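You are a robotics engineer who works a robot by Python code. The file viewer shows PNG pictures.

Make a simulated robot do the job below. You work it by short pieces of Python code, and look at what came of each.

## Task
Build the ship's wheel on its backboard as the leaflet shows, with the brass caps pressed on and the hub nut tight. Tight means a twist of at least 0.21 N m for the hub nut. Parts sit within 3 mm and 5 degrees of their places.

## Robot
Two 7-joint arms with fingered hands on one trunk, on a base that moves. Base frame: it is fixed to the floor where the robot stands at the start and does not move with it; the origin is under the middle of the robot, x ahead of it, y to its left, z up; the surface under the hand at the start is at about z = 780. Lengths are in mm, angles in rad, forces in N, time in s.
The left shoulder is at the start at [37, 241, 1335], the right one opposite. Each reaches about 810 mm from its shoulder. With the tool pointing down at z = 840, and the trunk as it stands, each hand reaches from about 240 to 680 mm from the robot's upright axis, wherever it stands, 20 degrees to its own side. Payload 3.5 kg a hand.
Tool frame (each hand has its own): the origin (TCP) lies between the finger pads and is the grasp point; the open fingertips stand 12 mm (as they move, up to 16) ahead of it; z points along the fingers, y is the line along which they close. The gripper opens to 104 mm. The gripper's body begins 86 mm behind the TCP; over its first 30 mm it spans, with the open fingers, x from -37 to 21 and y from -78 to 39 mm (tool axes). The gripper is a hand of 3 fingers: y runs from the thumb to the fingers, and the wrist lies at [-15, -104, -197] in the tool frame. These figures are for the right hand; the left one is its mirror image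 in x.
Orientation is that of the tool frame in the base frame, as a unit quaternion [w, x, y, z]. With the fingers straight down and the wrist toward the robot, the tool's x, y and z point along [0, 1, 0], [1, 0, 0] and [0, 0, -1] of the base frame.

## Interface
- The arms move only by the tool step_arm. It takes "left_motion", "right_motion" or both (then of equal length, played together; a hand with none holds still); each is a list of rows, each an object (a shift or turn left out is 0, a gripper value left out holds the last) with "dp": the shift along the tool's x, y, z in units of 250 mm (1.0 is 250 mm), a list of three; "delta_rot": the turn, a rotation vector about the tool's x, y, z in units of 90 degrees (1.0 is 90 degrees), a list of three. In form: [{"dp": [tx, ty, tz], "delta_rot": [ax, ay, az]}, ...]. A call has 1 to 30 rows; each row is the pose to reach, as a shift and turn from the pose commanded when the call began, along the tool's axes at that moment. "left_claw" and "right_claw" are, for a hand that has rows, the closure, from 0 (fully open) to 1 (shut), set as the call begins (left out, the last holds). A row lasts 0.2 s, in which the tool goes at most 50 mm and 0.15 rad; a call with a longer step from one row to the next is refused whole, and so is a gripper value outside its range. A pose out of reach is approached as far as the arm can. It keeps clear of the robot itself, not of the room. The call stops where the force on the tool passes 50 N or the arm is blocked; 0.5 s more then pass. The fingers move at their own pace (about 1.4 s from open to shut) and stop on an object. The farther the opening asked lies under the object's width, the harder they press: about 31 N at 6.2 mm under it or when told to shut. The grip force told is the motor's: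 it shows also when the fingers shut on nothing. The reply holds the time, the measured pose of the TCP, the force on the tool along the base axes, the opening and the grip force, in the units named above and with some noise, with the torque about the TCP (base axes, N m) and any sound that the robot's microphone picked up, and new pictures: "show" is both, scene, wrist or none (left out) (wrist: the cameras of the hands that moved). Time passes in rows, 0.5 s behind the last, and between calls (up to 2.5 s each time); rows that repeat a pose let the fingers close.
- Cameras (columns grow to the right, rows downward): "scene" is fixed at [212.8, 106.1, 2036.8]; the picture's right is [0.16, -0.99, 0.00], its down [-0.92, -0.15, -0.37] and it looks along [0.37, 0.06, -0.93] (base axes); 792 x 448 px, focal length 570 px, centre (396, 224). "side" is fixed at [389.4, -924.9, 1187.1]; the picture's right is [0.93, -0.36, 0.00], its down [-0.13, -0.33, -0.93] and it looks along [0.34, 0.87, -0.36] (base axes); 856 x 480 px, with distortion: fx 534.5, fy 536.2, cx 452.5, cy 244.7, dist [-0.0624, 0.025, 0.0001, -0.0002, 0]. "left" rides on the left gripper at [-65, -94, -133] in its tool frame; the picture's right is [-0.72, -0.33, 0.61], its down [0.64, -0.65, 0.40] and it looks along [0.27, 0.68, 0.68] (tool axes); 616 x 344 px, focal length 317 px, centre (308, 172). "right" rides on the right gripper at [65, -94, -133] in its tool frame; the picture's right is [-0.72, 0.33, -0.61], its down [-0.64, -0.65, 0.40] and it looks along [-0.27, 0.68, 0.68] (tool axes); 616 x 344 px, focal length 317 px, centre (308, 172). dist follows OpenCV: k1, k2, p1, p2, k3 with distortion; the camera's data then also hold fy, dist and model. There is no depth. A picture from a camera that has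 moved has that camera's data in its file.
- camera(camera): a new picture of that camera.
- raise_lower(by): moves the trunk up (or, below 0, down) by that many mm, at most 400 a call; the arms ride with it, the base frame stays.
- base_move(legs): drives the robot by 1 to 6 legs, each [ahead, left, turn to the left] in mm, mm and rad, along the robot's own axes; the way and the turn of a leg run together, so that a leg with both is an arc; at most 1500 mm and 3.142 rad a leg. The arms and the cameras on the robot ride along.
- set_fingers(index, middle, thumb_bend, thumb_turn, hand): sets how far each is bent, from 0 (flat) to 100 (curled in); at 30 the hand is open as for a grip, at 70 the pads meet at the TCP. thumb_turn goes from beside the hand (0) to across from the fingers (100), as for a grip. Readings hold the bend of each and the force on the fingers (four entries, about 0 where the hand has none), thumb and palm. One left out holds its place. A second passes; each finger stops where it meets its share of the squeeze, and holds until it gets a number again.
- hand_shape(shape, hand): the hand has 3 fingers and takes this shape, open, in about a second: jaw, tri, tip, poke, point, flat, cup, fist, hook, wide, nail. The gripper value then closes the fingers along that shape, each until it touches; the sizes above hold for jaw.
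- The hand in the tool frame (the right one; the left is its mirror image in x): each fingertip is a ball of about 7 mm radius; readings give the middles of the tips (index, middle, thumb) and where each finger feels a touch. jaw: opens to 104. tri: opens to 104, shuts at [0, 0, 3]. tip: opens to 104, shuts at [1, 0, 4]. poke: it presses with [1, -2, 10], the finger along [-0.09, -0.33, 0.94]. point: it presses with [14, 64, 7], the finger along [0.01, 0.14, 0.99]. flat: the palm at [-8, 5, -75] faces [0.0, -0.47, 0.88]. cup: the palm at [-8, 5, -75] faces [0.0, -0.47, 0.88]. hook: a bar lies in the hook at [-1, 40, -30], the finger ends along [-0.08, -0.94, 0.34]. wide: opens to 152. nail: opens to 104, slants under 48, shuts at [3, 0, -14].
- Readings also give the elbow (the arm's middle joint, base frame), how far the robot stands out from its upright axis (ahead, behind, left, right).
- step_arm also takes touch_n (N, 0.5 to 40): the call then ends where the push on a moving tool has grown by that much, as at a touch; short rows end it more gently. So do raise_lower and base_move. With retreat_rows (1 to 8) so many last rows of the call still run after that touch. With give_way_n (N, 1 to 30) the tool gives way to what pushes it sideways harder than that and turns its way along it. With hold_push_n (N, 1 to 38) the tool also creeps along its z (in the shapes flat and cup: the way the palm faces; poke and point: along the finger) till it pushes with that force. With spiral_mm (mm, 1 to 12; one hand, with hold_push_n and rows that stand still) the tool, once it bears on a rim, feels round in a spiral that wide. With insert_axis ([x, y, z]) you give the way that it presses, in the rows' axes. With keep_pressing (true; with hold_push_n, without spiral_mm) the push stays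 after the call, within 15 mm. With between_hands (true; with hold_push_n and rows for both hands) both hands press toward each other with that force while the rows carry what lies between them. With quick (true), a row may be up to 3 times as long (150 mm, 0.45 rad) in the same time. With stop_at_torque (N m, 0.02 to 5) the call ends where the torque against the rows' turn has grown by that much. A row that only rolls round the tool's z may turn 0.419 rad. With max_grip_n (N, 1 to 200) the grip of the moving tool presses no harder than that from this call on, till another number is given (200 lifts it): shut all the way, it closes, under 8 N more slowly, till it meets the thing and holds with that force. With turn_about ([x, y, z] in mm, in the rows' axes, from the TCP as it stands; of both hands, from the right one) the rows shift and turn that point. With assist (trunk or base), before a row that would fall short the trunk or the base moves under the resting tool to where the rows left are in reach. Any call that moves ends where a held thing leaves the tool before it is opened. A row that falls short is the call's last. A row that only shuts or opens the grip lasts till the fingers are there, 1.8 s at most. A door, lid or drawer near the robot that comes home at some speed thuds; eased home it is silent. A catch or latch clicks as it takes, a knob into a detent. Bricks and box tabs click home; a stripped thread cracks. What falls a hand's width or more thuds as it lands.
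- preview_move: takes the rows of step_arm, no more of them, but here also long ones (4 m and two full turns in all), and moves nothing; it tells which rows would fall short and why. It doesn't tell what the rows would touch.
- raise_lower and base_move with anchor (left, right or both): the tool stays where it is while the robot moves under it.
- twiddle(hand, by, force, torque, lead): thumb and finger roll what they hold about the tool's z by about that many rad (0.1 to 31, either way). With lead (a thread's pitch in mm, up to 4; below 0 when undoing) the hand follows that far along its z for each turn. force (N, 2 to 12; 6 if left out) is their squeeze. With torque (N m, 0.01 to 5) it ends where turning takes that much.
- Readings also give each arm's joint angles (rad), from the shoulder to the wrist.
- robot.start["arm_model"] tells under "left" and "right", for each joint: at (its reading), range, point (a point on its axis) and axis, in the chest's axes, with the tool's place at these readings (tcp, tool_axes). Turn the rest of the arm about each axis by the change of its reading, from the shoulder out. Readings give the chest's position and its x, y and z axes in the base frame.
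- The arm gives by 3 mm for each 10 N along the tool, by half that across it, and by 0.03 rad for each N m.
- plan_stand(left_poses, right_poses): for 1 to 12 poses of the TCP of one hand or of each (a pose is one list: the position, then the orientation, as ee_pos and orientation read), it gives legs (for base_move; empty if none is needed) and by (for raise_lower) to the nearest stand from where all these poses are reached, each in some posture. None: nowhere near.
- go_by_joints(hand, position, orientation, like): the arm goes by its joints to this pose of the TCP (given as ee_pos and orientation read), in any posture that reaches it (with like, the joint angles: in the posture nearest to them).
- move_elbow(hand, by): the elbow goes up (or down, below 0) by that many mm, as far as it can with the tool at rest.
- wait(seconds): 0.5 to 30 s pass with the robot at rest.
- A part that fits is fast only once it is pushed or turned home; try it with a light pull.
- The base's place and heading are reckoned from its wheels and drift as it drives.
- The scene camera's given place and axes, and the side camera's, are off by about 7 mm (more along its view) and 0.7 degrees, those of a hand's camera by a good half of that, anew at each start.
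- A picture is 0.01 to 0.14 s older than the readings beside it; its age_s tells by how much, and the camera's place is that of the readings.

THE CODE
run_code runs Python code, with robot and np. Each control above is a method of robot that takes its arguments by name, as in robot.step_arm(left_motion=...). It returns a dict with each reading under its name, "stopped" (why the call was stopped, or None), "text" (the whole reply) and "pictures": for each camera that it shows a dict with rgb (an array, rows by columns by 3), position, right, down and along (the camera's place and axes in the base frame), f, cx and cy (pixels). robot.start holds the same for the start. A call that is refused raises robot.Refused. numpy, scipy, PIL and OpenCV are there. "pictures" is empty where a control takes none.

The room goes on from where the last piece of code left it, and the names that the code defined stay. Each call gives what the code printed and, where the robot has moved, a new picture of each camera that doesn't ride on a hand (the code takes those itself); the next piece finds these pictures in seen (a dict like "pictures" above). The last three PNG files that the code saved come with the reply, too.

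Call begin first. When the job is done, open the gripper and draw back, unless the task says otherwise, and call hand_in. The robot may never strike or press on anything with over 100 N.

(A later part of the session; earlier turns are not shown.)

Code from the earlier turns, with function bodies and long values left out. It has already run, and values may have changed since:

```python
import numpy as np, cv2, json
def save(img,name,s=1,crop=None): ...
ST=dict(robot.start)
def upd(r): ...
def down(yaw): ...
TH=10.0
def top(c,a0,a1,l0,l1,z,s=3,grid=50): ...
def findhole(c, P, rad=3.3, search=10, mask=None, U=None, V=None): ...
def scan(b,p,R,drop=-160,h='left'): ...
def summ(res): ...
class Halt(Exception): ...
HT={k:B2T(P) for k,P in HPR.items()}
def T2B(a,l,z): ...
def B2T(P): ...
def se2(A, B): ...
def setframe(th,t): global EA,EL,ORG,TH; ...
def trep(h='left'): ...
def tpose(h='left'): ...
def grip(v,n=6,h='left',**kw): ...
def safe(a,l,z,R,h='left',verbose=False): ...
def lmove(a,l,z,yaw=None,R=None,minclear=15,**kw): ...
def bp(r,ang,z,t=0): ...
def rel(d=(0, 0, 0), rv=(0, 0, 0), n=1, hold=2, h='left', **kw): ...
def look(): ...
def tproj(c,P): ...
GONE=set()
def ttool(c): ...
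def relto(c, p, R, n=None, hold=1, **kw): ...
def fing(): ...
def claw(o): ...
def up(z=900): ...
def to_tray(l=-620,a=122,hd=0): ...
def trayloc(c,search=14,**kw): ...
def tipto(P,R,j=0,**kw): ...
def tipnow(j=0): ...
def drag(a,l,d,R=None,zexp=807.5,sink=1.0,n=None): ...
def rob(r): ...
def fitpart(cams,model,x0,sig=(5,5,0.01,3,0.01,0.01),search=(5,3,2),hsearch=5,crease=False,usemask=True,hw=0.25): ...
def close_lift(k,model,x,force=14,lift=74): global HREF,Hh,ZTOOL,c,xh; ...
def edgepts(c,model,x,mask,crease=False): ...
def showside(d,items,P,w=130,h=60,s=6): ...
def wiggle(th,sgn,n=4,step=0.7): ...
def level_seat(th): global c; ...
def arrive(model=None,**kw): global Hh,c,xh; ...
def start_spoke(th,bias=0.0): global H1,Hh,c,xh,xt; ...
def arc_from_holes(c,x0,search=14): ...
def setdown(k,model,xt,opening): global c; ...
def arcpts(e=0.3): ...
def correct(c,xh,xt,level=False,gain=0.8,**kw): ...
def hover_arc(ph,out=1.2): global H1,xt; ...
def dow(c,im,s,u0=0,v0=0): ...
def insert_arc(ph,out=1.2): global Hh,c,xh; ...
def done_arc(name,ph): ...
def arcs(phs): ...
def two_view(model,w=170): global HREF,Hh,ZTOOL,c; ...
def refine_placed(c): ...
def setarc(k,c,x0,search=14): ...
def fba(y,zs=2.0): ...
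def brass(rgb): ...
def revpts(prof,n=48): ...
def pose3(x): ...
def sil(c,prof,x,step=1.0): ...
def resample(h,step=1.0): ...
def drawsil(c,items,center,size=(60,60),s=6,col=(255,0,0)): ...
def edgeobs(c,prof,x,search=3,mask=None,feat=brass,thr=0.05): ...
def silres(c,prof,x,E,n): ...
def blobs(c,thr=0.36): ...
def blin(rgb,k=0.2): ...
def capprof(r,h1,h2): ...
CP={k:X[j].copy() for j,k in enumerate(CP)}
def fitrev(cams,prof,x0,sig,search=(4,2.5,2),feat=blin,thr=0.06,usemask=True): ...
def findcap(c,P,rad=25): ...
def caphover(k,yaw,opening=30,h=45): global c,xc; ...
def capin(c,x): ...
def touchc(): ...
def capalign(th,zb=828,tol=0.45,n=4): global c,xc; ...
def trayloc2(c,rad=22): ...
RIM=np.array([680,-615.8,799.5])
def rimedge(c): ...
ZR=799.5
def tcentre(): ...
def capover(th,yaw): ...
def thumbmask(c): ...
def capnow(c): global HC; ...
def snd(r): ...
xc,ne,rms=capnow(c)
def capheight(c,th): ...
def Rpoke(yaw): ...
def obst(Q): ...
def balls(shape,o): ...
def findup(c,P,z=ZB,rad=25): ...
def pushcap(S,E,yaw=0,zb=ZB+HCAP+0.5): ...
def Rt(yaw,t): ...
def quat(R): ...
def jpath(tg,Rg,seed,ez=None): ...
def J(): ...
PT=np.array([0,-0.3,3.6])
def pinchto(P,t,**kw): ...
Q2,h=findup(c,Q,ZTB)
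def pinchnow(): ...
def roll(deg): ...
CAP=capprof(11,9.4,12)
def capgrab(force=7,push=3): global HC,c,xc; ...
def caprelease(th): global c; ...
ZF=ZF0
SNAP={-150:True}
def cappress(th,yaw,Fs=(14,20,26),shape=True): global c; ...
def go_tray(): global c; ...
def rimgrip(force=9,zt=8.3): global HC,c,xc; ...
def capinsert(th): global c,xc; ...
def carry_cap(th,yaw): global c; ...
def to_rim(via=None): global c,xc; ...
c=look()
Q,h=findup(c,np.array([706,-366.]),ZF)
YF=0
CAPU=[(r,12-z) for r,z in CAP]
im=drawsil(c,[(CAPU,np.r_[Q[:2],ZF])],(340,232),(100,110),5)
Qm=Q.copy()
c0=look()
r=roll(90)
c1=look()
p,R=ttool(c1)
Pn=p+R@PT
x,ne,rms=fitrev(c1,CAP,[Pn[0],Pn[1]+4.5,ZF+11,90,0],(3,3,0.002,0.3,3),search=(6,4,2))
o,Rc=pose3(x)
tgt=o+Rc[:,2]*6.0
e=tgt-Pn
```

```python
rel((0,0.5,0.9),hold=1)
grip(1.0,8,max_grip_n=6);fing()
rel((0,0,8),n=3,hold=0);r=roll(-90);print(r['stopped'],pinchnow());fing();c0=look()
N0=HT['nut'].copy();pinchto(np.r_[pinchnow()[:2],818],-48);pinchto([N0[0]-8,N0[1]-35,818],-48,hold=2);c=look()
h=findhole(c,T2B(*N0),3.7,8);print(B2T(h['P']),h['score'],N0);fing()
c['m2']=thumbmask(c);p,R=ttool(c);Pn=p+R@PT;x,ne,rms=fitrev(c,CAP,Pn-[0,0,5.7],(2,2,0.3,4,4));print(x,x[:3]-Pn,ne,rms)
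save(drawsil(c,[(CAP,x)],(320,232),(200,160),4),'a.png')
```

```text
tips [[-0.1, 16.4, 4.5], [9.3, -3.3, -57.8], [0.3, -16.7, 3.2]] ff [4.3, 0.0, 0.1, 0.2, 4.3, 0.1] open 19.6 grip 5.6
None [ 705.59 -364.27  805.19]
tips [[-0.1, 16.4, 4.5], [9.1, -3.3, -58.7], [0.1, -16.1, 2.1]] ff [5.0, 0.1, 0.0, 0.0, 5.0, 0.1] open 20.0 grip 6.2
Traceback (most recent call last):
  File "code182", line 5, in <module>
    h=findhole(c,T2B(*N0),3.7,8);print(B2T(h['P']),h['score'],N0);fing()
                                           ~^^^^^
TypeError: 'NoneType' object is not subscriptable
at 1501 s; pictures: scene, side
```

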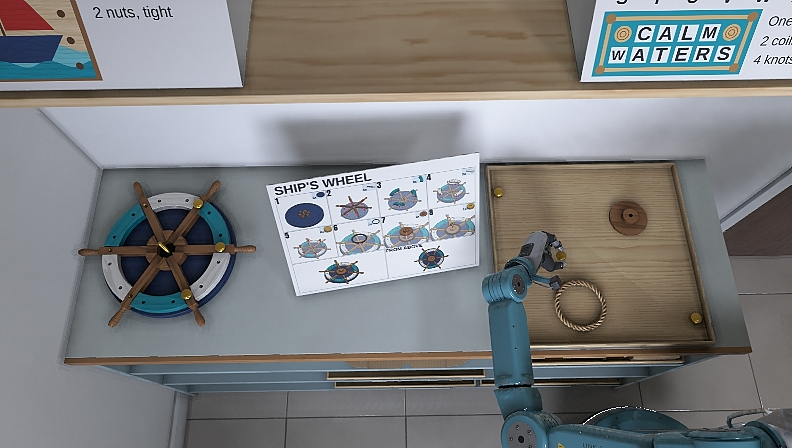

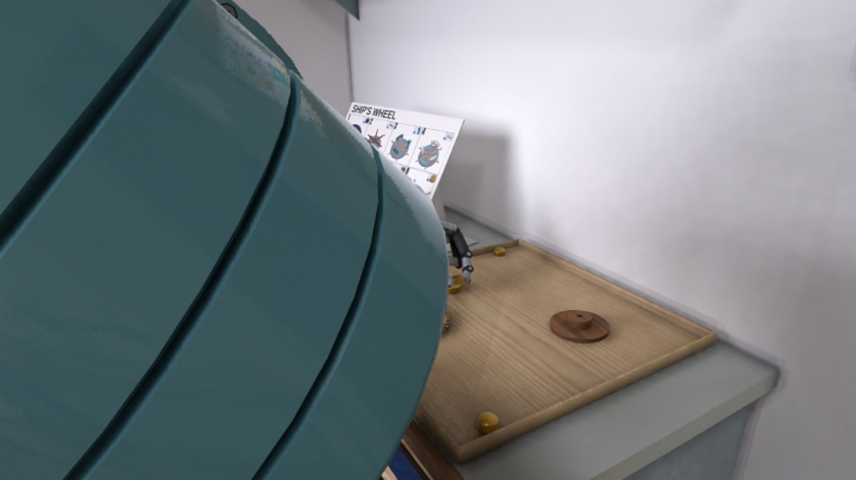

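```python
c['m2']=thumbmask(c);p,R=ttool(c);Pn=p+R@PT;x,ne,rms=fitrev(c,CAP,Pn-[0,0,5.7],(2,2,0.002,4,4));off=x[:3]-Pn;print(x,off,ne,rms);im=drawsil(c,[(CAP,x)],(320,232),(100,110),5)
pinchto(np.r_[N0[:2]-off[:2],810],-48,hold=2);c=look();p,R=ttool(c);e=N0[:2]-off[:2]-(p+R@PT)[:2];print(e)
if np.linalg.norm(e)>0.9: rel(np.r_[e*0.8,0],hold=1)
r=rel((0,0,-9),n=8,hold=0,touch_n=1.8);print(bool(r['stopped']),pinchnow());fing()
grip(claw(31),5);rel((0,0,35),n=4,hold=0);pinchto(np.r_[N0[:2],850],0);upd(robot.hand_shape(shape='jaw',hand='left'))
lmove(N0[0]-5,N0[1]+10,850,10,claw=claw(30),hold=2);c=look()
save(np.hstack([im,drawsil(c,[(CAP,N0)],tproj(c,N0)[0],(100,110),5)]),'a.png')
```

```text
[ 642.43 -305.38  812.91   -6.34   -1.57] [ 0.37  0.97 -5.7 ] 75 0.30556087357673245
[-0.65  1.22]
True [ 651.62 -275.66  802.88]
tips [[-0.1, 16.1, 3.0], [9.1, -3.3, -58.7], [0.1, -16.1, 2.1]] ff [6.0, 0.1, 0.0, 0.0, 5.4, 0.0] open 20.1 grip 5.9
at 1512 s; pictures: scene, side, a.png
```

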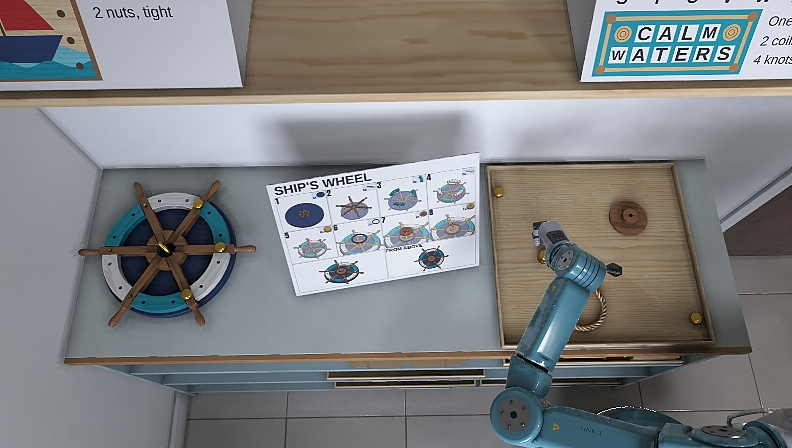

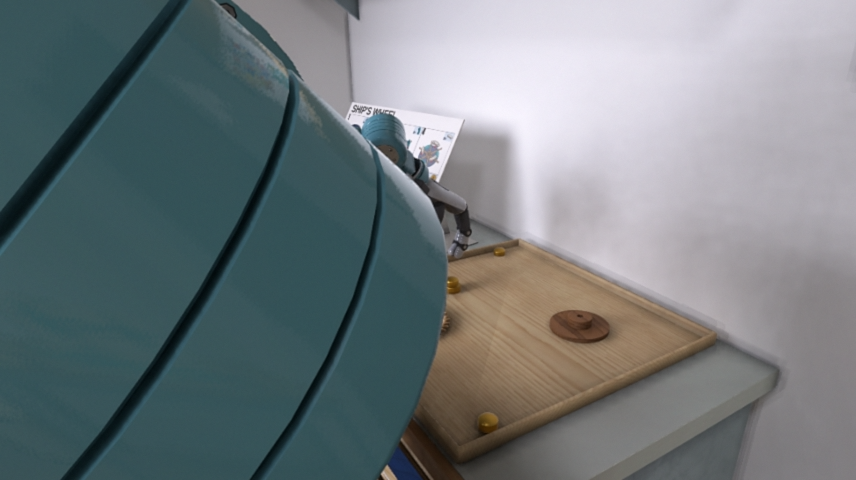

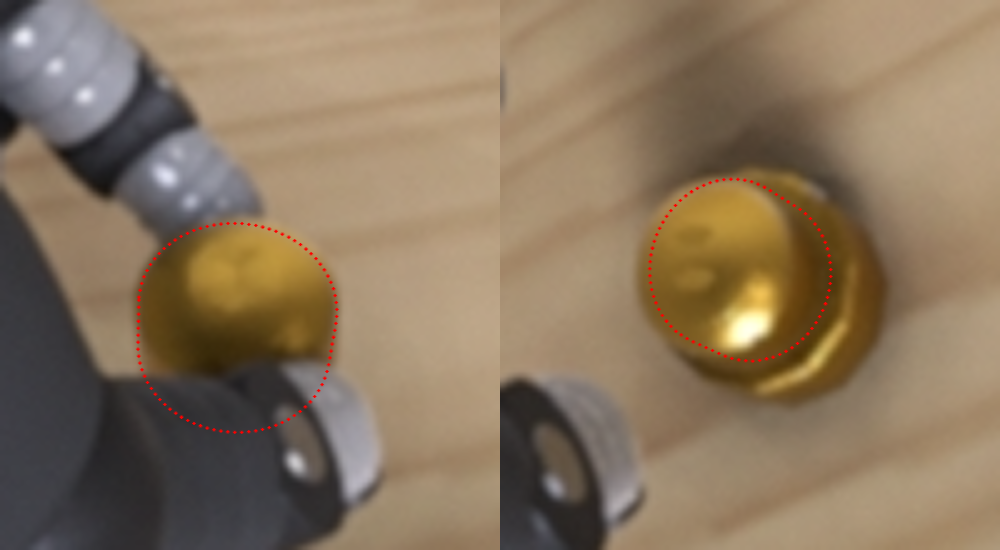

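```python
ZN=796.6
def nutgrip(yaw,zt=9.7,force=9):
    global c,HC,xc
    R=down(yaw);x=np.r_[xc[:2],ZN];p=x-R@[2.2,0.2,zt]
    lmove(*(p+[0,0,22]),R=R,hold=1);c=look();relto(c,p+[0,0,12],R,hold=0);r=rel((0,0,-10),n=4,hold=1,touch_n=3)
    for k in range(3):
        c=look();h=capin(c,x);p,R=ttool(c);e=R@(h-[2.2,0.2,zt]);print('on nut',h)
        if (np.abs(e)<0.9).all() or k==2: break
        rel(e*0.75,hold=2)
    im0=drawsil(c,[(CAP,x)],(320,232),(80,90),4)
    grip(1.0,8,max_grip_n=force);fing();print(ST['left_touch']);c=look();HC=capin(c,x);im1=drawsil(c,[(CAP,x)],(320,232),(80,90),4)
    rel((0,0,5),n=2,hold=2);fing();c=look()
    return np.hstack([im0,im1,drawsil(c,[],(320,232),(80,90),4)])
xc=np.r_[N0[:2]+[-0.3,0.8],ZN];save(nutgrip(10),'a.png')
```

```text
on nut [ 1.54  0.35 11.13]
on nut [2.36 1.4  9.82]
on nut [ 2.47 -0.35  9.61]
tips [[-6.6, 14.0, 4.2], [10.6, 13.5, 2.9], [0.0, -17.4, 2.9]] ff [5.1, 1.5, 0.1, 0.0, 6.3, 0.0] open 15.4 grip 6.1
[[-4.6, 10.2, 5.0], [8.0, 8.0, 2.3], [-0.8, -12.3, 3.0]]
tips [[-6.6, 14.0, 4.2], [10.6, 13.5, 2.9], [0.0, -17.4, 2.9]] ff [4.5, 1.4, 0.0, 0.1, 5.9, 0.1] open 15.3 grip 6.5
at 1520 s; pictures: scene, side, a.png
```

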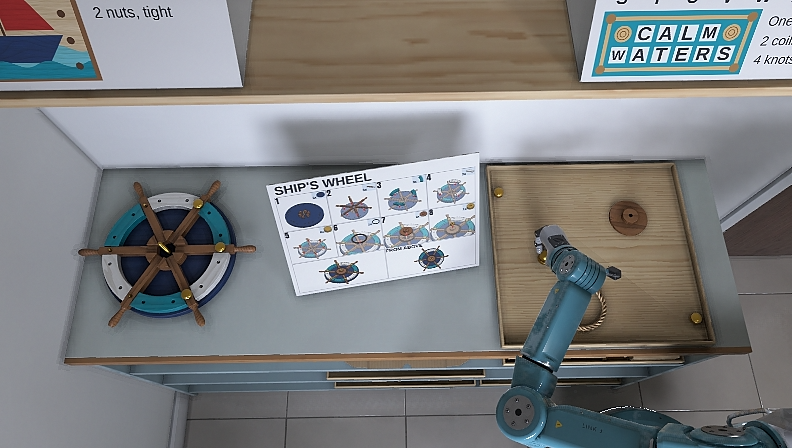

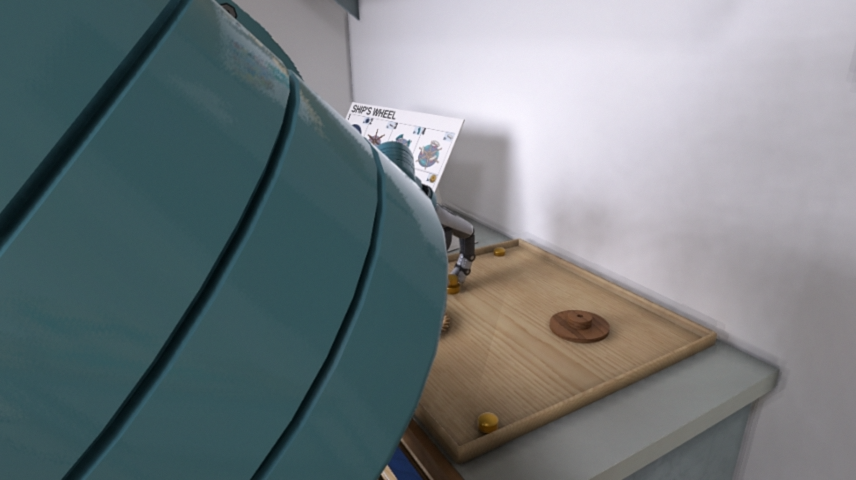

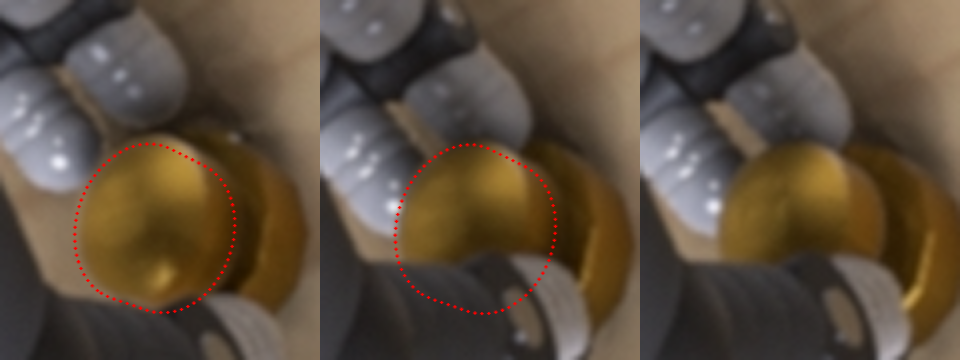

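```python
def to_rim(path=(),lift=0):
    global c,xc
    for w in path: lmove(*w)
    R=down(-90);p=RIM+[0,0,5]-R@HC;q=tpose()[0]
    if q[2]<p[2]-3: lmove(q[0],q[1],p[2],R=R,hold=0)
    lmove(*p,R=R,hold=1)
    c=look();xc,ne,rms=capnow(c);e=rimedge(c)+2.9;print('rim centre',round(e,1),'cap',xc[:3],HC);RIM[1]=e
    rel((0,(e-xc[1])*0.85,-1.5),hold=0);c=look();xc,ne,rms=capnow(c);e=rimedge(c)+2.9;print('off',e-xc[1])
    r=rel((0,(e-xc[1])*0.7,-7),n=6,hold=0,touch_n=2.5);print(bool(r['stopped']),tpose()[0])
    r=rel((0,0,0),n=1,hold=2,hold_push_n=2.5);c=look();xc,ne,rms=capnow(c);e=rimedge(c)+2.9;print('off',e-xc[1],xc);RIM[1]=e
    if abs(e-xc[1])>2.2: raise Halt('off the rim centre')
    grip(claw(28),5);c0=look();return drawsil(c0,[(CAP,xc)],(320,232),(80,90),4)
im1=to_rim([(645,-325,811,0),(640,-420,802,-30),(660,-555,802,-90)]);im2=rimgrip();save(np.hstack([im1,im2]),'a.png')
```

```text
rim centre -614.9 cap [ 680.36 -613.83  807.4 ] [ 2.47 -1.45  9.61]
off -0.47611450450142456
True [ 677.56 -615.72  809.3 ]
off 0.4482598486573579 [ 681.32 -615.21  799.67    0.28    0.17]
on rim [ 2.84 -0.48  9.36] 89 0.24
on rim [ 2.69 -0.68  7.96] 89 0.23
tips [[-6.7, 13.6, 4.6], [11.3, 16.2, 3.2], [-0.3, -15.5, 3.1]] ff [3.4, 1.9, 0.1, 0.0, 4.8, 0.0] open 16.1 grip 5.6
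held [4.22 1.63 7.91] 71 0.3 [[-4.2, 10.3, 4.0], [8.7, 11.5, 2.9], [2.9, -8.7, 3.4]]
[4.24 1.51 7.91] [ 0.38 -0.12]
at 1535 s; pictures: scene, side, a.png
```

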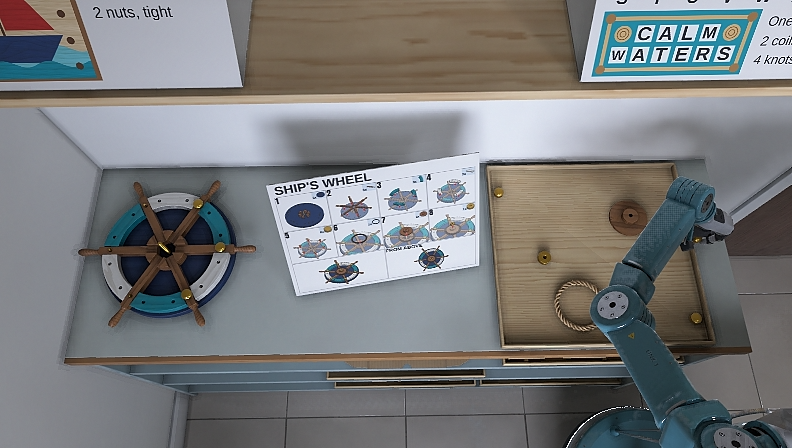

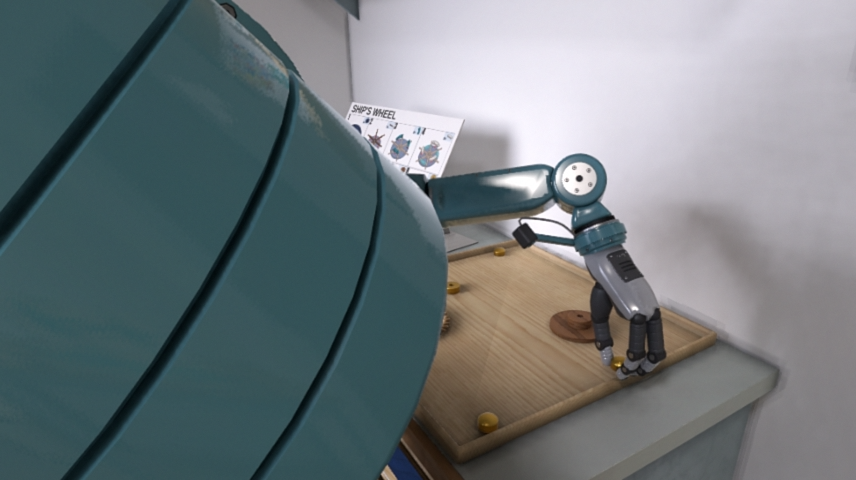

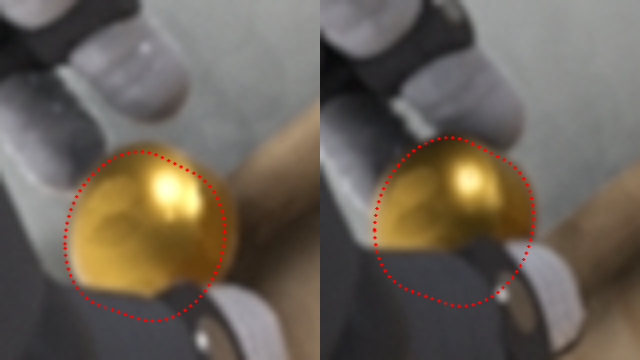

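```python
ok,im=carry_cap(30,0);print(ok)
if ok:
    im1=caprelease(30);save(np.hstack([im,im1]),'a.png')
else: save(im,'a.png')
```

```text
base [131.14 148.01  -0.44] None 
boardloc ['T10', 'T11', 'W30', 'W31', 'W21'] y [10.98  0.85  0.34 -0.05] res [0.1 0.  0.1 0.  0.3]
boardloc ['T10', 'T11', 'W30', 'W31', 'W21'] y [ 0.    0.    0.35 -0.  ] res [0.1 0.  0.1 0.  0.3]
tips [[-6.7, 13.6, 4.6], [10.6, 16.3, 2.4], [0.1, -14.6, 3.6]] ff [4.2, 3.7, 0.0, 0.0, 7.0, 0.0] open 15.7 grip 8.5
[ 0.49  1.23 -0.26  1.83  1.05 -1.11  0.37] [ 267.  667. 1060.]
boardloc ['T10', 'T21', 'W20', 'W21'] y [-0.05  0.99 -0.19  0.1 ] res [0.3 0.6 0.2 0.3]
boardloc ['T10', 'W20', 'W21'] y [-0.3   0.19 -0.34 -0.15] res [0.1 0.2 0.2]
err [ 0.43  0.29 -3.34] HC [5.06 1.42 7.91] 66 0.14
boardloc ['T10', 'T21', 'W20', 'W21'] y [ 0.42 -1.47  0.53  0.09] res [0.2 0.3 0.3 0.5]
err [-0.74 -0.47 -0.08] HC [5.13 1.41 7.91] 66 0.13
boardloc ['T10', 'W20', 'W21'] y [ 0.21  0.29  0.14 -0.08] res [0.1 0.1 0.3]
err [ 0.59 -0.54  0.37] HC [5.09 1.43 7.91] 66 0.16
boardloc ['T10', 'W20', 'W21'] y [-0.36  0.97  0.92 -0.03] res [0.1 0.1 0.3]
err [ 0.41  0.11 -0.05] HC [5.06 1.47 7.91] 66 0.17
boardloc ['T10', 'W20', 'W21'] y [ 0.27  0.23 -0.58 -0.04] res [0.1 0.2 0.2]
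cap-pin [0.77 0.41 4.65] [1.5  2.25] [1.28 0.24 2.9 ] [] tool z 828.0
[ 1.13  0.7  -0.47  0.72  0.97 -1.   -0.31] [ 415.  570. 1035.]
True
[]
boardloc ['T10', 'W20', 'W21'] y [-0.03 -0.43  0.44  0.05] res [0.1 0.1 0.1]
at 1557 s; pictures: scene, side, a.png
```

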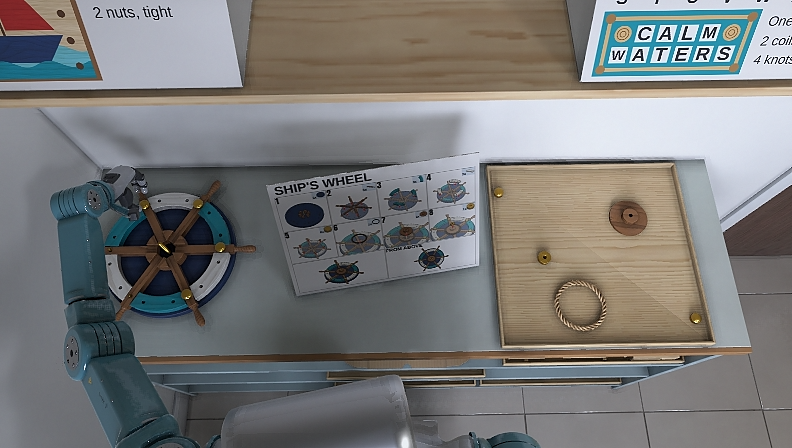

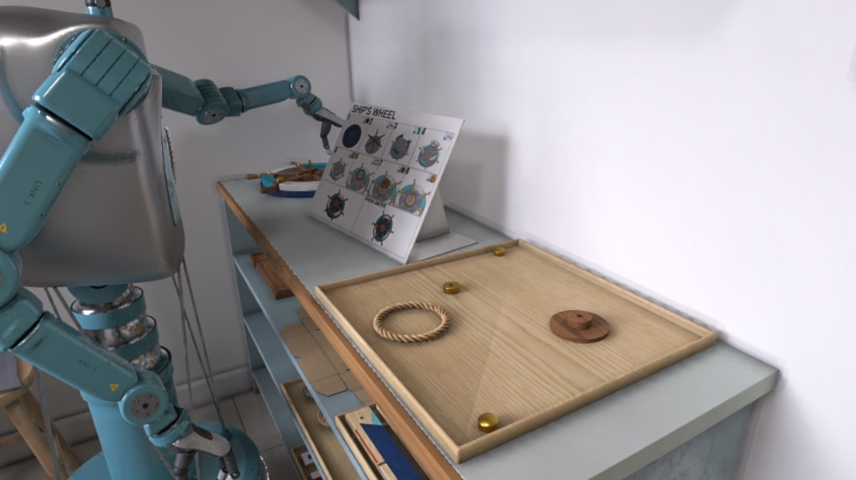

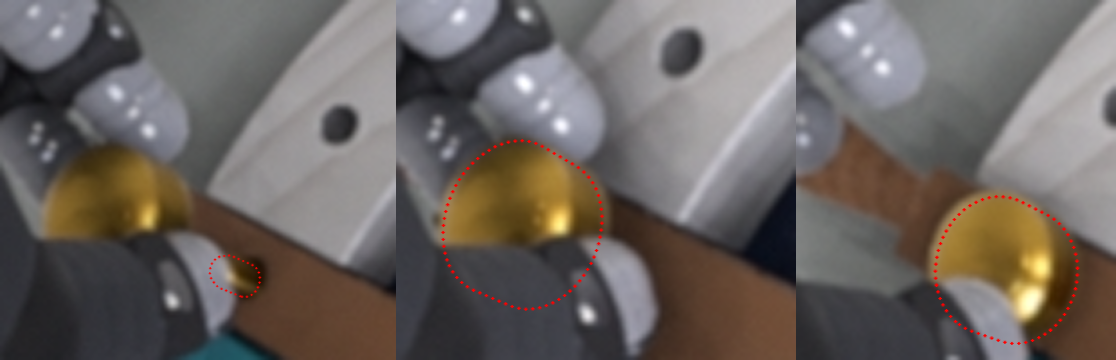

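```python
im2=cappress(30,0);save(im2,'b.png');print(SNAP)
lmove(700,560,900,0);up(900);to_tray();lmove(640,-300,930,10,hold=2);c=look()
hh=findhole(c,T2B(*HT['hub']),3.7,16);hn=findhole(c,T2B(*HT['nut']),3.7,16);print(B2T(hh['P'])-HT['hub'],B2T(hn['P'])-HT['nut']);save(c['rgb'],'a.png',2)
```

```text
boardloc ['T21', 'W20', 'W21'] y [-0.82  0.01 -0.2   0.23] res [0.1 0.2 0.1]
touch True [ 0.07 -1.8   1.16] []
14 [ 0.43  0.92 -0.27] [-2.83 -2.14 14.  ] ['heard: snap']
20 [ 1.67 -0.19 -0.53] [-5.66 -3.36 19.6 ] []
boardloc ['T21', 'W20', 'W21'] y [ 1.02 -0.82 -0.83 -0.09] res [0.1 0.3 0.2]
[ 0.81  0.84 -0.24  1.09  1.15 -0.77 -0.29] [ 349.  608. 1002.]
{-150: True, -90: True, -30: True, 30: True}
base [ 118.16 -626.86   -0.41] None 
[-2.57  0.93  0.  ] [-4.64 -0.76  0.  ]
at 1577 s; pictures: scene, side, b.png, a.png
```

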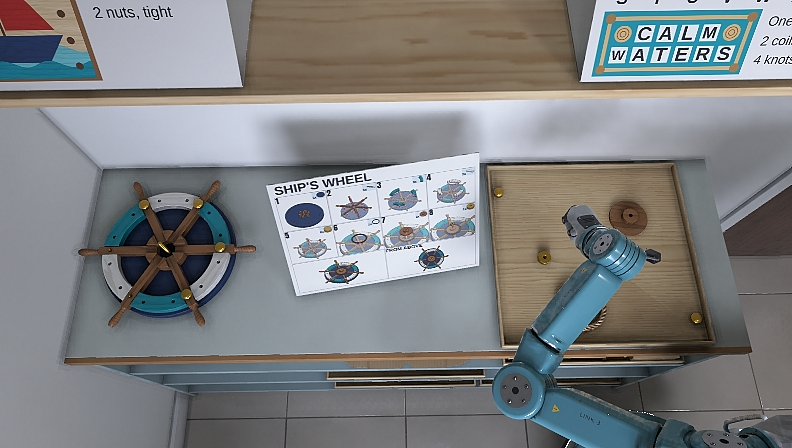

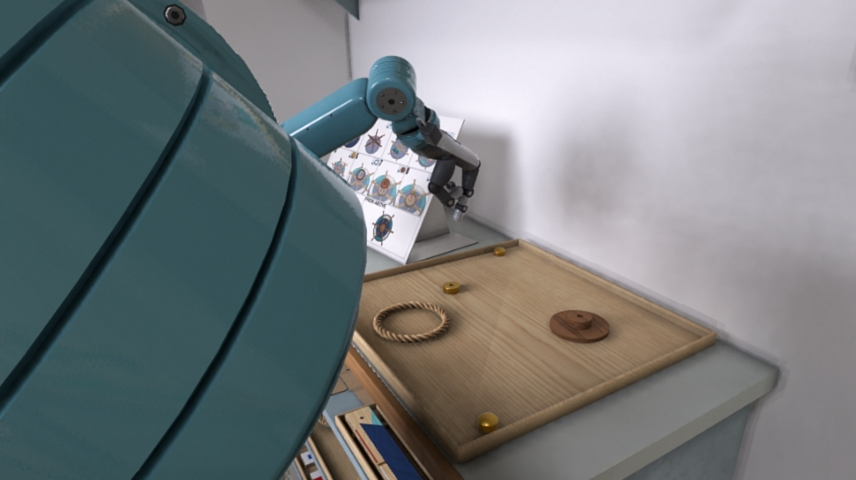

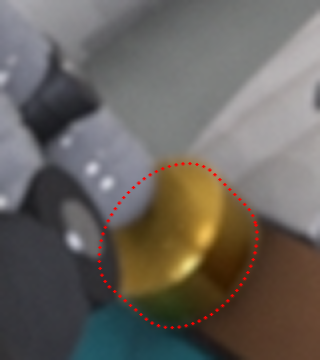

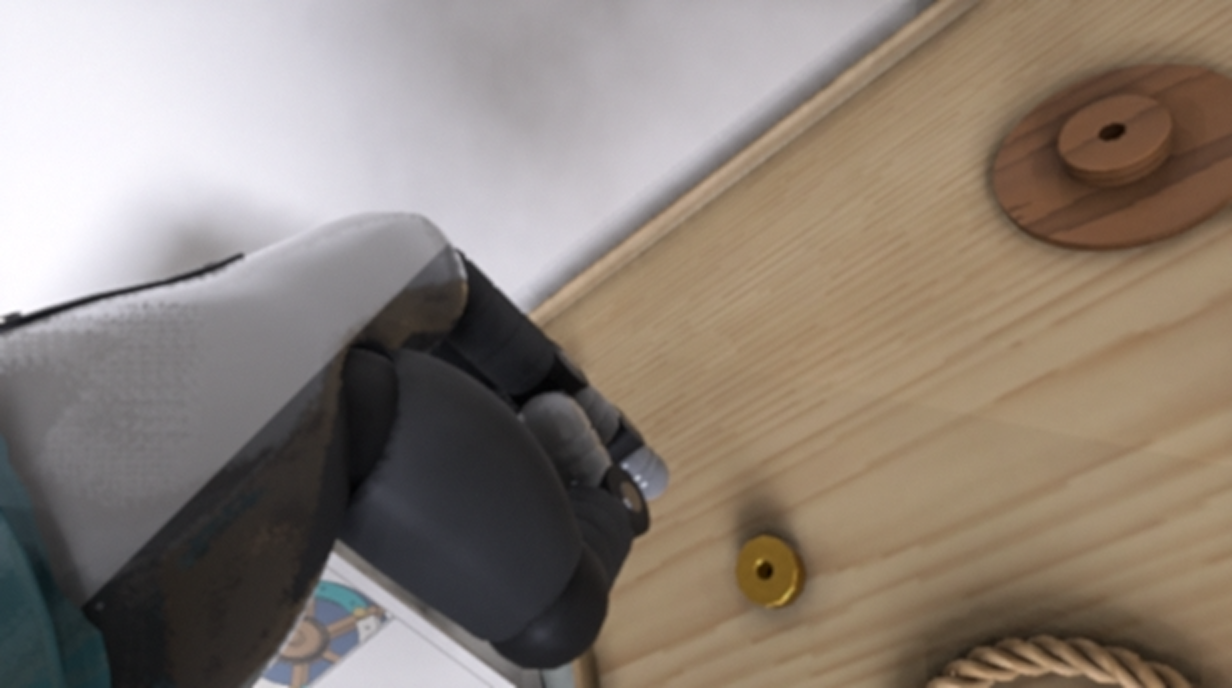

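```python
c0=c;upd(robot.hand_shape(shape='tip',hand='left'));grip(claw(31),5)
lmove(770,-230,880,40,hold=2);c=look();x5,ne,rms=findcap(c,CP['C5']);print(x5,ne,rms)
th,t,res=se2(np.array([HT['hub'],np.r_[815.9,-185.0,ZF]]),np.array([hh['P'],T2B(*x5[:3])]));print(th-TH,res);setframe(th,t)
HT['nut']=B2T(hn['P']);print(HT['nut']);CP['C5']=np.array([815.9,-185.0])
COFF=np.array([0,-0.3,0]);caphover('C5',12,opening=31);im=capgrab(force=5,push=2)
p=tpose()[0];rel((0,0,ZF+12.3+3.5-p[2]),hold=1);trep();save(im,'a.png')
```

```text
[ 812.95 -184.83  785.6    -0.      0.  ] 82 0.533612277357809
0.03537211906308002 [[ 0.01  0.41]
 [-0.01 -0.41]]
[ 648.7  -275.28  796.22]
cap C5 [ 814.8  -185.28] d [-1.1  -0.28] 90 0.4
in tool [-0.05 -0.55 32.04] 84 0.38
tips [[-0.3, 22.7, 4.3], [9.1, -4.1, -47.6], [0.2, -23.3, 2.9]] ff [0.0, 0.0, 0.1, 0.0, 2.0, 0.0] open 32.5 grip 0.1
tips [[-1.7, 16.7, 2.7], [9.5, -2.0, -56.6], [-0.4, -16.6, 2.8]] ff [4.6, 0.0, 0.0, 0.0, 7.3, 0.0] open 20.8 grip 4.9
held [ 0.15  0.14 12.84] 76 0.35
lifted [-0.05  0.08 12.84] [-0.6   0.62] 77 0.43 None
tips [[-1.7, 16.7, 2.7], [9.5, -2.0, -56.6], [-0.4, -16.6, 2.8]] ff [4.7, 0.0, 0.0, 0.0, 4.7, 0.0] open 20.9 grip 4.9
p [ 816.82 -184.47  801.8 ] yaw 12.1 z [ 0. -0. -1.] F [ 0.13  0.59 -1.  ] T [0.02 0.04 0.01] open 20.9 grip 5.5 elb [ 434. -241. 1020.]
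at 1592 s; pictures: scene, side, a.png
```

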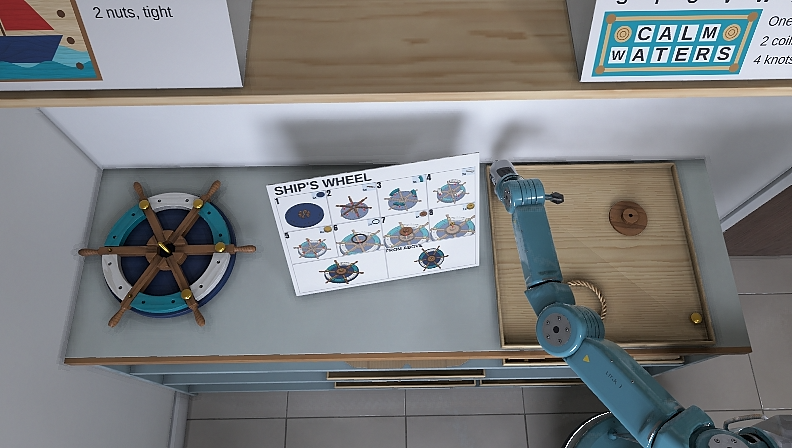

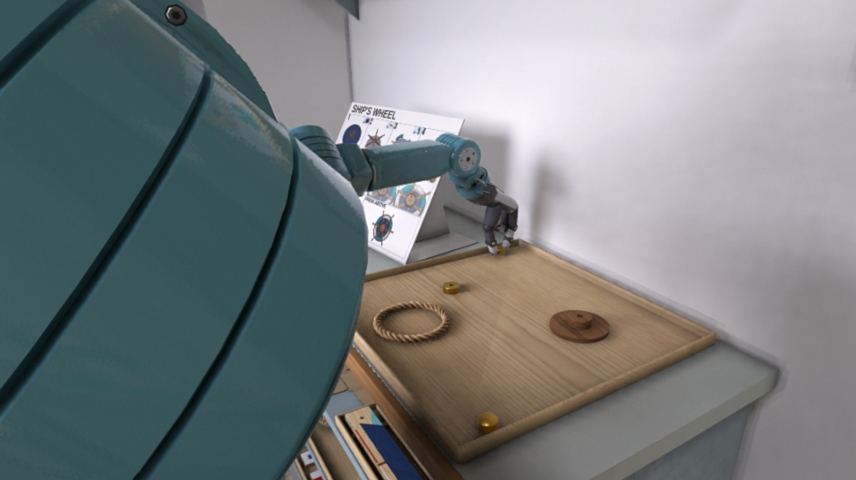

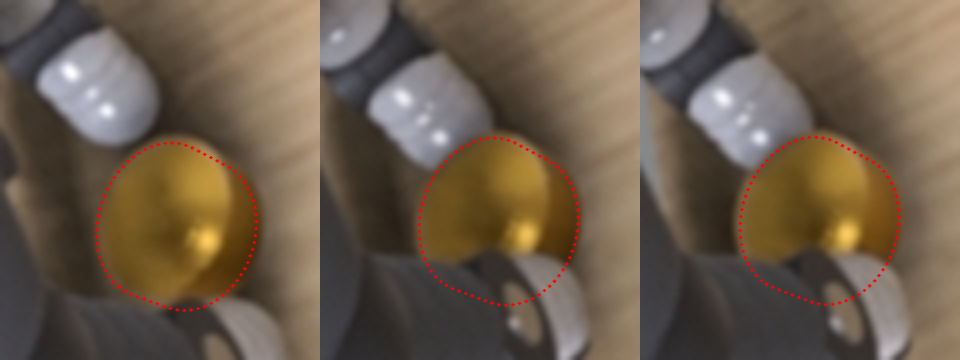

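```python
for w in [(780,-240,802.5,12),(645,-410,802.5,0),(640,-470,802.5,-40),(675,-565,802.5,-90)]:
    lmove(*w);fing()
c=look();xc,ne,rms=capnow(c);print(HC,xc[3:],ne,rms,ST['left_touch']);save(drawsil(c,[(CAP,xc)],(320,232),(100,110),5),'a.png')
```

```text
tips [[-1.7, 16.7, 2.7], [9.5, -2.0, -56.6], [-0.4, -16.6, 2.8]] ff [4.6, 0.0, 0.1, 0.0, 4.6, 0.1] open 20.9 grip 5.0
tips [[-1.7, 16.7, 2.7], [9.5, -2.0, -56.6], [-0.4, -16.6, 2.8]] ff [4.5, 0.1, 0.0, 0.1, 4.4, 0.1] open 20.9 grip 4.7
tips [[-1.7, 16.7, 2.7], [9.5, -2.0, -56.6], [-0.4, -16.6, 2.8]] ff [4.6, 0.0, 0.0, 0.1, 4.6, 0.0] open 20.9 grip 5.0
tips [[-1.7, 16.7, 2.7], [9.5, -2.0, -56.6], [-0.4, -16.6, 2.8]] ff [4.6, 0.1, 0.1, 0.0, 4.3, 0.0] open 20.9 grip 5.3
[-0.09 -0.09 12.84] [1.02 0.55] 75 0.360027452656078 [[0.0, 11.9, 3.0], None, [-1.6, -11.3, 4.5]]
at 1598 s; pictures: scene, side, a.png
```

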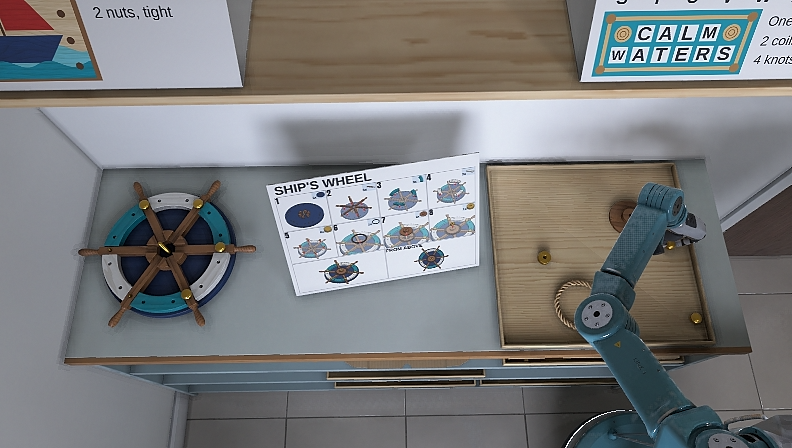

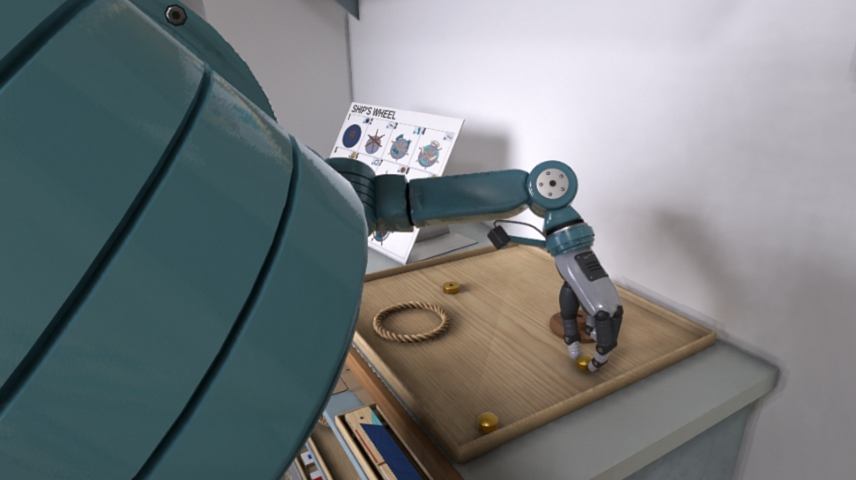

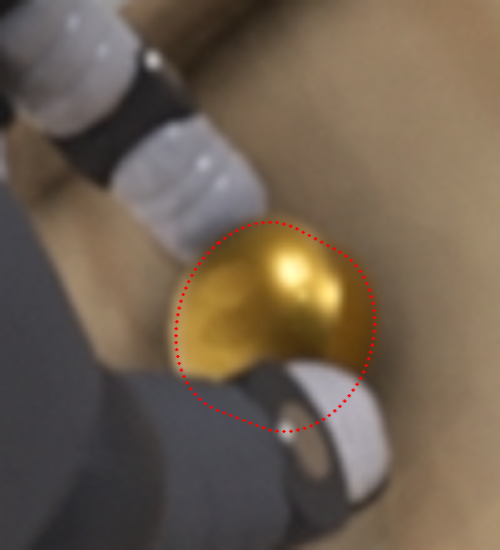

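```python
def rimgrip(force=5,zt=9.3,off=(0,-0.3)):
    global c,HC,xc
    x=np.r_[xc[:2],ZR]
    for k in range(4):
        c=look();c['m2']=thumbmask(c);x,ne,rms=fitrev([c],CAP,x[:3],(3,3,0.002,0.01,0.01));h=capin(c,x);print('on rim',h,ne,round(rms,2));p,R=ttool(c);e=R@(h-np.r_[off,zt])
        if (np.abs(e)<0.8).all() or k==3: break
        rel(e*0.75,hold=2)
    grip(1.0,8,max_grip_n=force);fing();c=look();c['m2']=thumbmask(c);x,ne,rms=fitrev([c],CAP,x[:3],(3,3,0.002,0.01,0.01));HC=capin(c,x);print('held',HC,ne,round(rms,2),ST['left_touch'])
    rel((0,0,14),n=3,hold=1);c=look();xc,ne,rms=capnow(c);print(HC,xc[3:]);fing();return drawsil(c,[(CAP,xc)],(320,232),(80,90),4)
GONE.add('C5');im1=to_rim();im2=rimgrip();save(np.hstack([im1,im2]),'a.png')
b=[128,140,0]
for th,yaws in ((90,(0,20,40)),(150,(0,20,40,60,90))):
    for yaw in yaws: print(th,yaw,summ(scan(b,bp(125,th,830),down(yaw))),'|',summ(scan(b,bp(125,th,838),Rpoke(yaw))))
```

```text
rim centre -615.9 cap [ 678.85 -614.75  804.57] [-0.11  0.14 12.84]
off -1.010184271963567
True [ 680.4  -615.11  811.7 ]
off 1.01815809776906 [ 680.93 -616.47  798.65   -0.88   -0.45]
on rim [-0.35  0.32 10.94] 99 0.3
on rim [ 0.31 -0.25  9.27] 95 0.31
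tips [[-0.6, 16.6, 3.5], [7.8, -2.4, -57.2], [0.4, -16.0, 3.0]] ff [4.1, 0.0, 0.0, 0.0, 4.2, 0.0] open 18.0 grip 5.2
held [ 0.44 -0.12  9.16] 78 0.3 [[0.6, 11.6, 4.5], None, [-1.4, -9.7, 1.6]]
[ 0.29 -0.31  9.16] [2.16 1.23]
tips [[-0.6, 16.6, 3.5], [7.8, -2.4, -57.2], [0.4, -16.0, 3.0]] ff [4.2, 0.1, 0.0, 0.0, 4.2, 0.1] open 18.0 grip 5.1
90 0 ez1075 m1.04 q4=1.1 lwall7 (worst lwall7) | ez1025 m1.16 q4=1.2 lwall-8 (worst lwall-8)
90 20 ez1075 m1.19 q4=1.2 lwall37 (worst lwall37) | ez975 m1.06 q4=1.4 lwall41 (worst lwall41)
90 40 ez1075 m1.01 q4=1.3 lwall37 (worst lwall37) | ez975 m0.95 q4=1.6 lwall48 (worst lwall48)
150 0 ez975 m0.75 q4=1.8 lwall69 (worst lwall47) | ez1175 m0.12 q4=1.8 lwall46 (worst lwall46)
150 20 ez975 m0.63 q4=1.9 table98 (worst lwall48) | ez1175 m0.53 q4=2.0 lwall46 (worst lwall46)
150 40 ez975 m0.58 q4=1.9 table98 (worst lwall51) | ez975 m0.43 q4=2.1 table85 (worst lwall49)
150 60 ez1125 m0.60 q4=1.9 lwall56 (worst lwall56) | ez975 m0.45 q4=2.1 table85 (worst lwall56)
150 90 ez1125 m0.41 q4=1.8 lwall72 (worst lwall72) | ez1125 m0.20 q4=1.8 table85 (worst table85)
at 1608 s; pictures: scene, side, a.png
```

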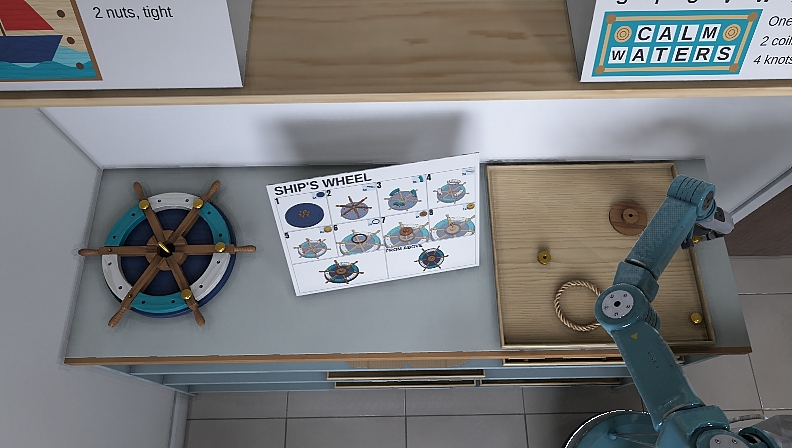

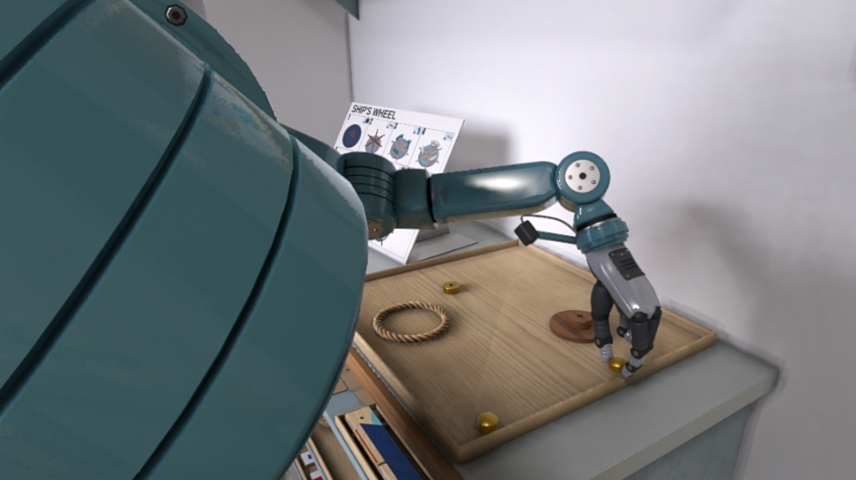

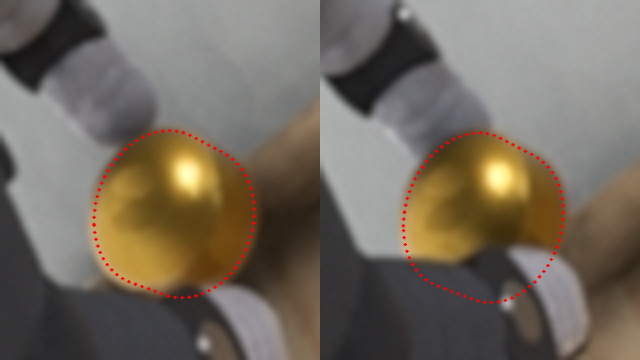

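```python
ok,im=carry_cap(90,30);print(ok)
if ok:
    im1=caprelease(90);save(np.hstack([im,im1]),'a.png')
else: save(im,'a.png')
```

```text
base [132.62 149.92  -0.85] None 
boardloc ['T10', 'T11', 'W30', 'W31', 'W21'] y [8.14 5.73 0.44 0.13] res [0.  0.  0.  0.  0.1]
boardloc ['T10', 'T11', 'W30', 'W31', 'W21'] y [ 0.01 -0.01  0.43 -0.  ] res [0.  0.  0.  0.  0.1]
tips [[-1.9, 15.5, 4.2], [7.8, -2.4, -57.2], [0.2, -16.0, 3.3]] ff [4.5, 0.0, 0.1, 0.0, 4.4, 0.0] open 20.0 grip 4.4
[ 0.47  1.28 -0.28  1.85  1.07 -1.07  0.41] [ 268.  671. 1066.]
boardloc ['T20', 'T21', 'W11', 'W20'] y [ 0.17 -1.   -0.09 -0.11] res [0.4 0.4 0.2 0.3]
boardloc ['T20', 'T21', 'W11', 'W20'] y [-0.33 -0.21 -1.56  0.08] res [0.4 0.5 0.2 0.2]
err [-1.12 -0.02 -2.85] HC [ 0.38 -0.28  9.16] 73 0.32
boardloc ['T20', 'T21', 'W11', 'W20'] y [ 1.04 -0.22 -0.19 -0.05] res [0.2 0.5 0.1 0.1]
err [0.01 0.39 0.28] HC [ 0.06 -0.55  9.16] 73 0.29
boardloc ['T20', 'T21', 'W11', 'W20'] y [-1.21  0.4  -0.15  0.02] res [0.6 0.4 0.2 0.1]
cap-pin [ 0.11 -0.32  4.04] [-0.23  0.17] [ 0.66 -0.25  3.3 ] [] tool z 828.6
[ 0.58  1.09 -0.33  1.4   0.76 -1.06  0.62] [ 296.  650. 1025.]
True
[]
boardloc ['T20', 'T21', 'W11', 'W20'] y [ 0.15  0.21  0.07 -0.04] res [0.4 0.6 0.1 0.2]
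at 1628 s; pictures: scene, side, a.png
```

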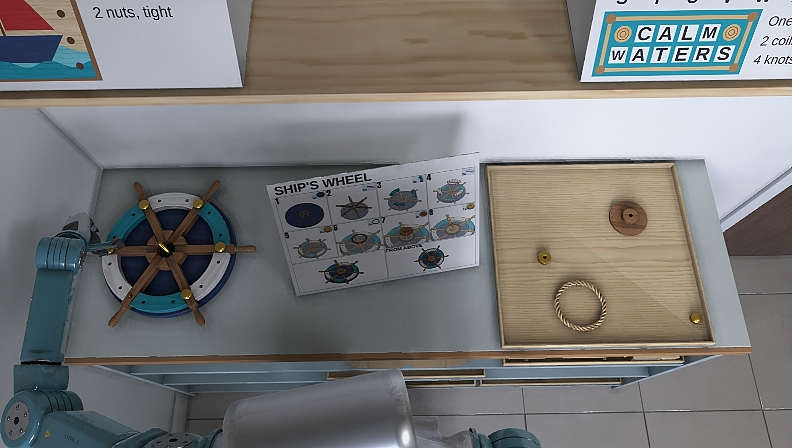

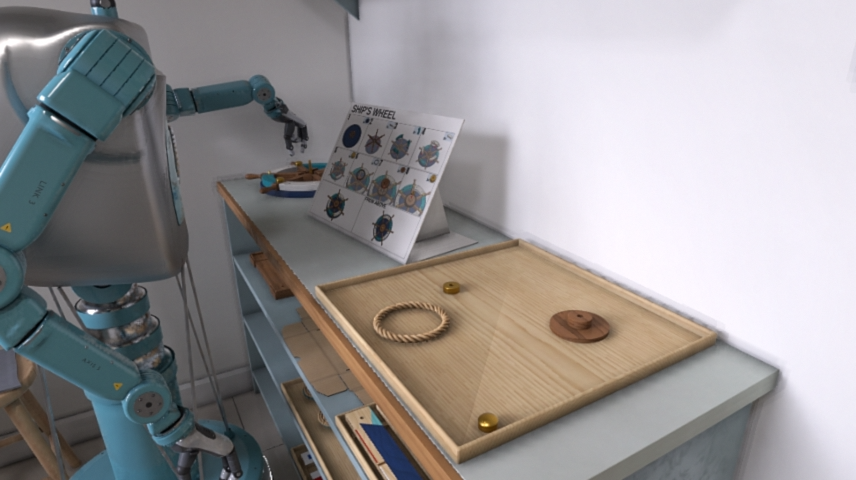

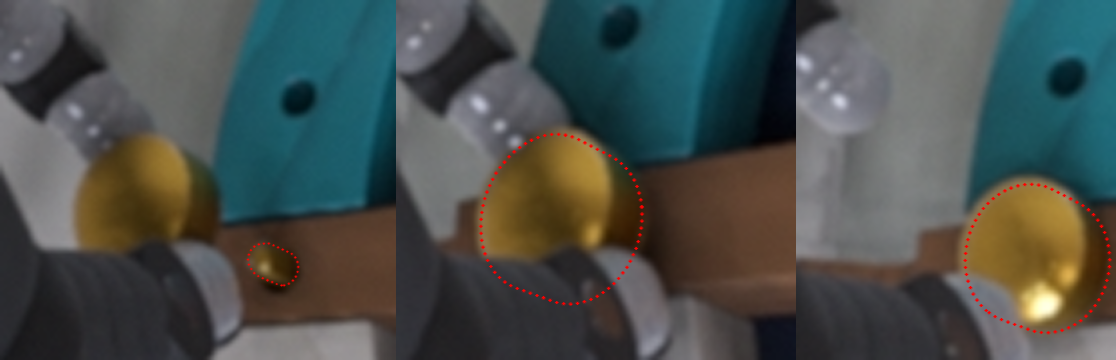

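```python
im2=cappress(90,30);save(im2,'b.png');print(SNAP)
lmove(680,600,900,10);upd(robot.hand_shape(shape='tip',hand='left'));grip(claw(31),4);to_tray();lmove(640,-300,930,10,hold=2);c=look();trayloc2(c)
lmove(560,-480,890,0);lmove(510,-540,860,0,hold=2);c=look();J();x6,ne,rms=findcap(c,CP['C6']);print(x6,ne,rms);CP['C6']=x6[:2].copy()
save(top(c,440,560,-640,-540,799.5,6,10),'a.png');print(safe(x6[0],x6[1],798,down(0)),safe(x6[0],x6[1],798,down(-10)))
```

```text
boardloc ['T20', 'T21', 'W11', 'W20'] y [ 0.08 -0.47 -0.69  0.04] res [0.3 0.4 0.1 0.1]
touch True [1.03 1.03 1.3 ] []
14 [ 2.56  1.07 -0.15] [-2.32 -0.3  14.2 ] ['heard: snap']
20 [ 2.94  1.31 -0.23] [-2.66 -0.44 19.4 ] []
boardloc ['T20', 'T21', 'W11', 'W20'] y [ 0.06 -0.25  0.07 -0.12] res [0.2 0.3 0.  0. ]
[ 0.12  1.21 -0.03  1.68  0.49 -0.76  1.01] [ 237.  668. 1041.]
{-150: True, -90: True, -30: True, 30: True, 90: True}
base [ 123.94 -612.91    0.17] None 
trayloc ['nut', 'hub'] shift [-4.42 -0.21] dth 0.08 res 0.01
Traceback (most recent call last):
  File "code192", line 3, in <module>
    lmove(560,-480,890,0);lmove(510,-540,860,0,hold=2);c=look();J();x6,ne,rms=findcap(c,CP['C6']);print(x6,ne,rms);CP['C6']=x6[:2].copy()
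                          ~~~~~^^^^^^^^^^^^^^^^^^^^^^^
  File "code28", line 12, in lmove
    if not ok or d<minclear: raise Halt(f'unsafe {ok} {k} {d} {q}')
                             ^^^^^^^^^^^^^^^^^^^^^^^^^^^^^^^^^^^^^^
Halt: unsafe False table 77 [ 0.88  0.42 -1.19  2.39  0.23 -1.99  1.31]
at 1653 s; pictures: scene, side, b.png
```

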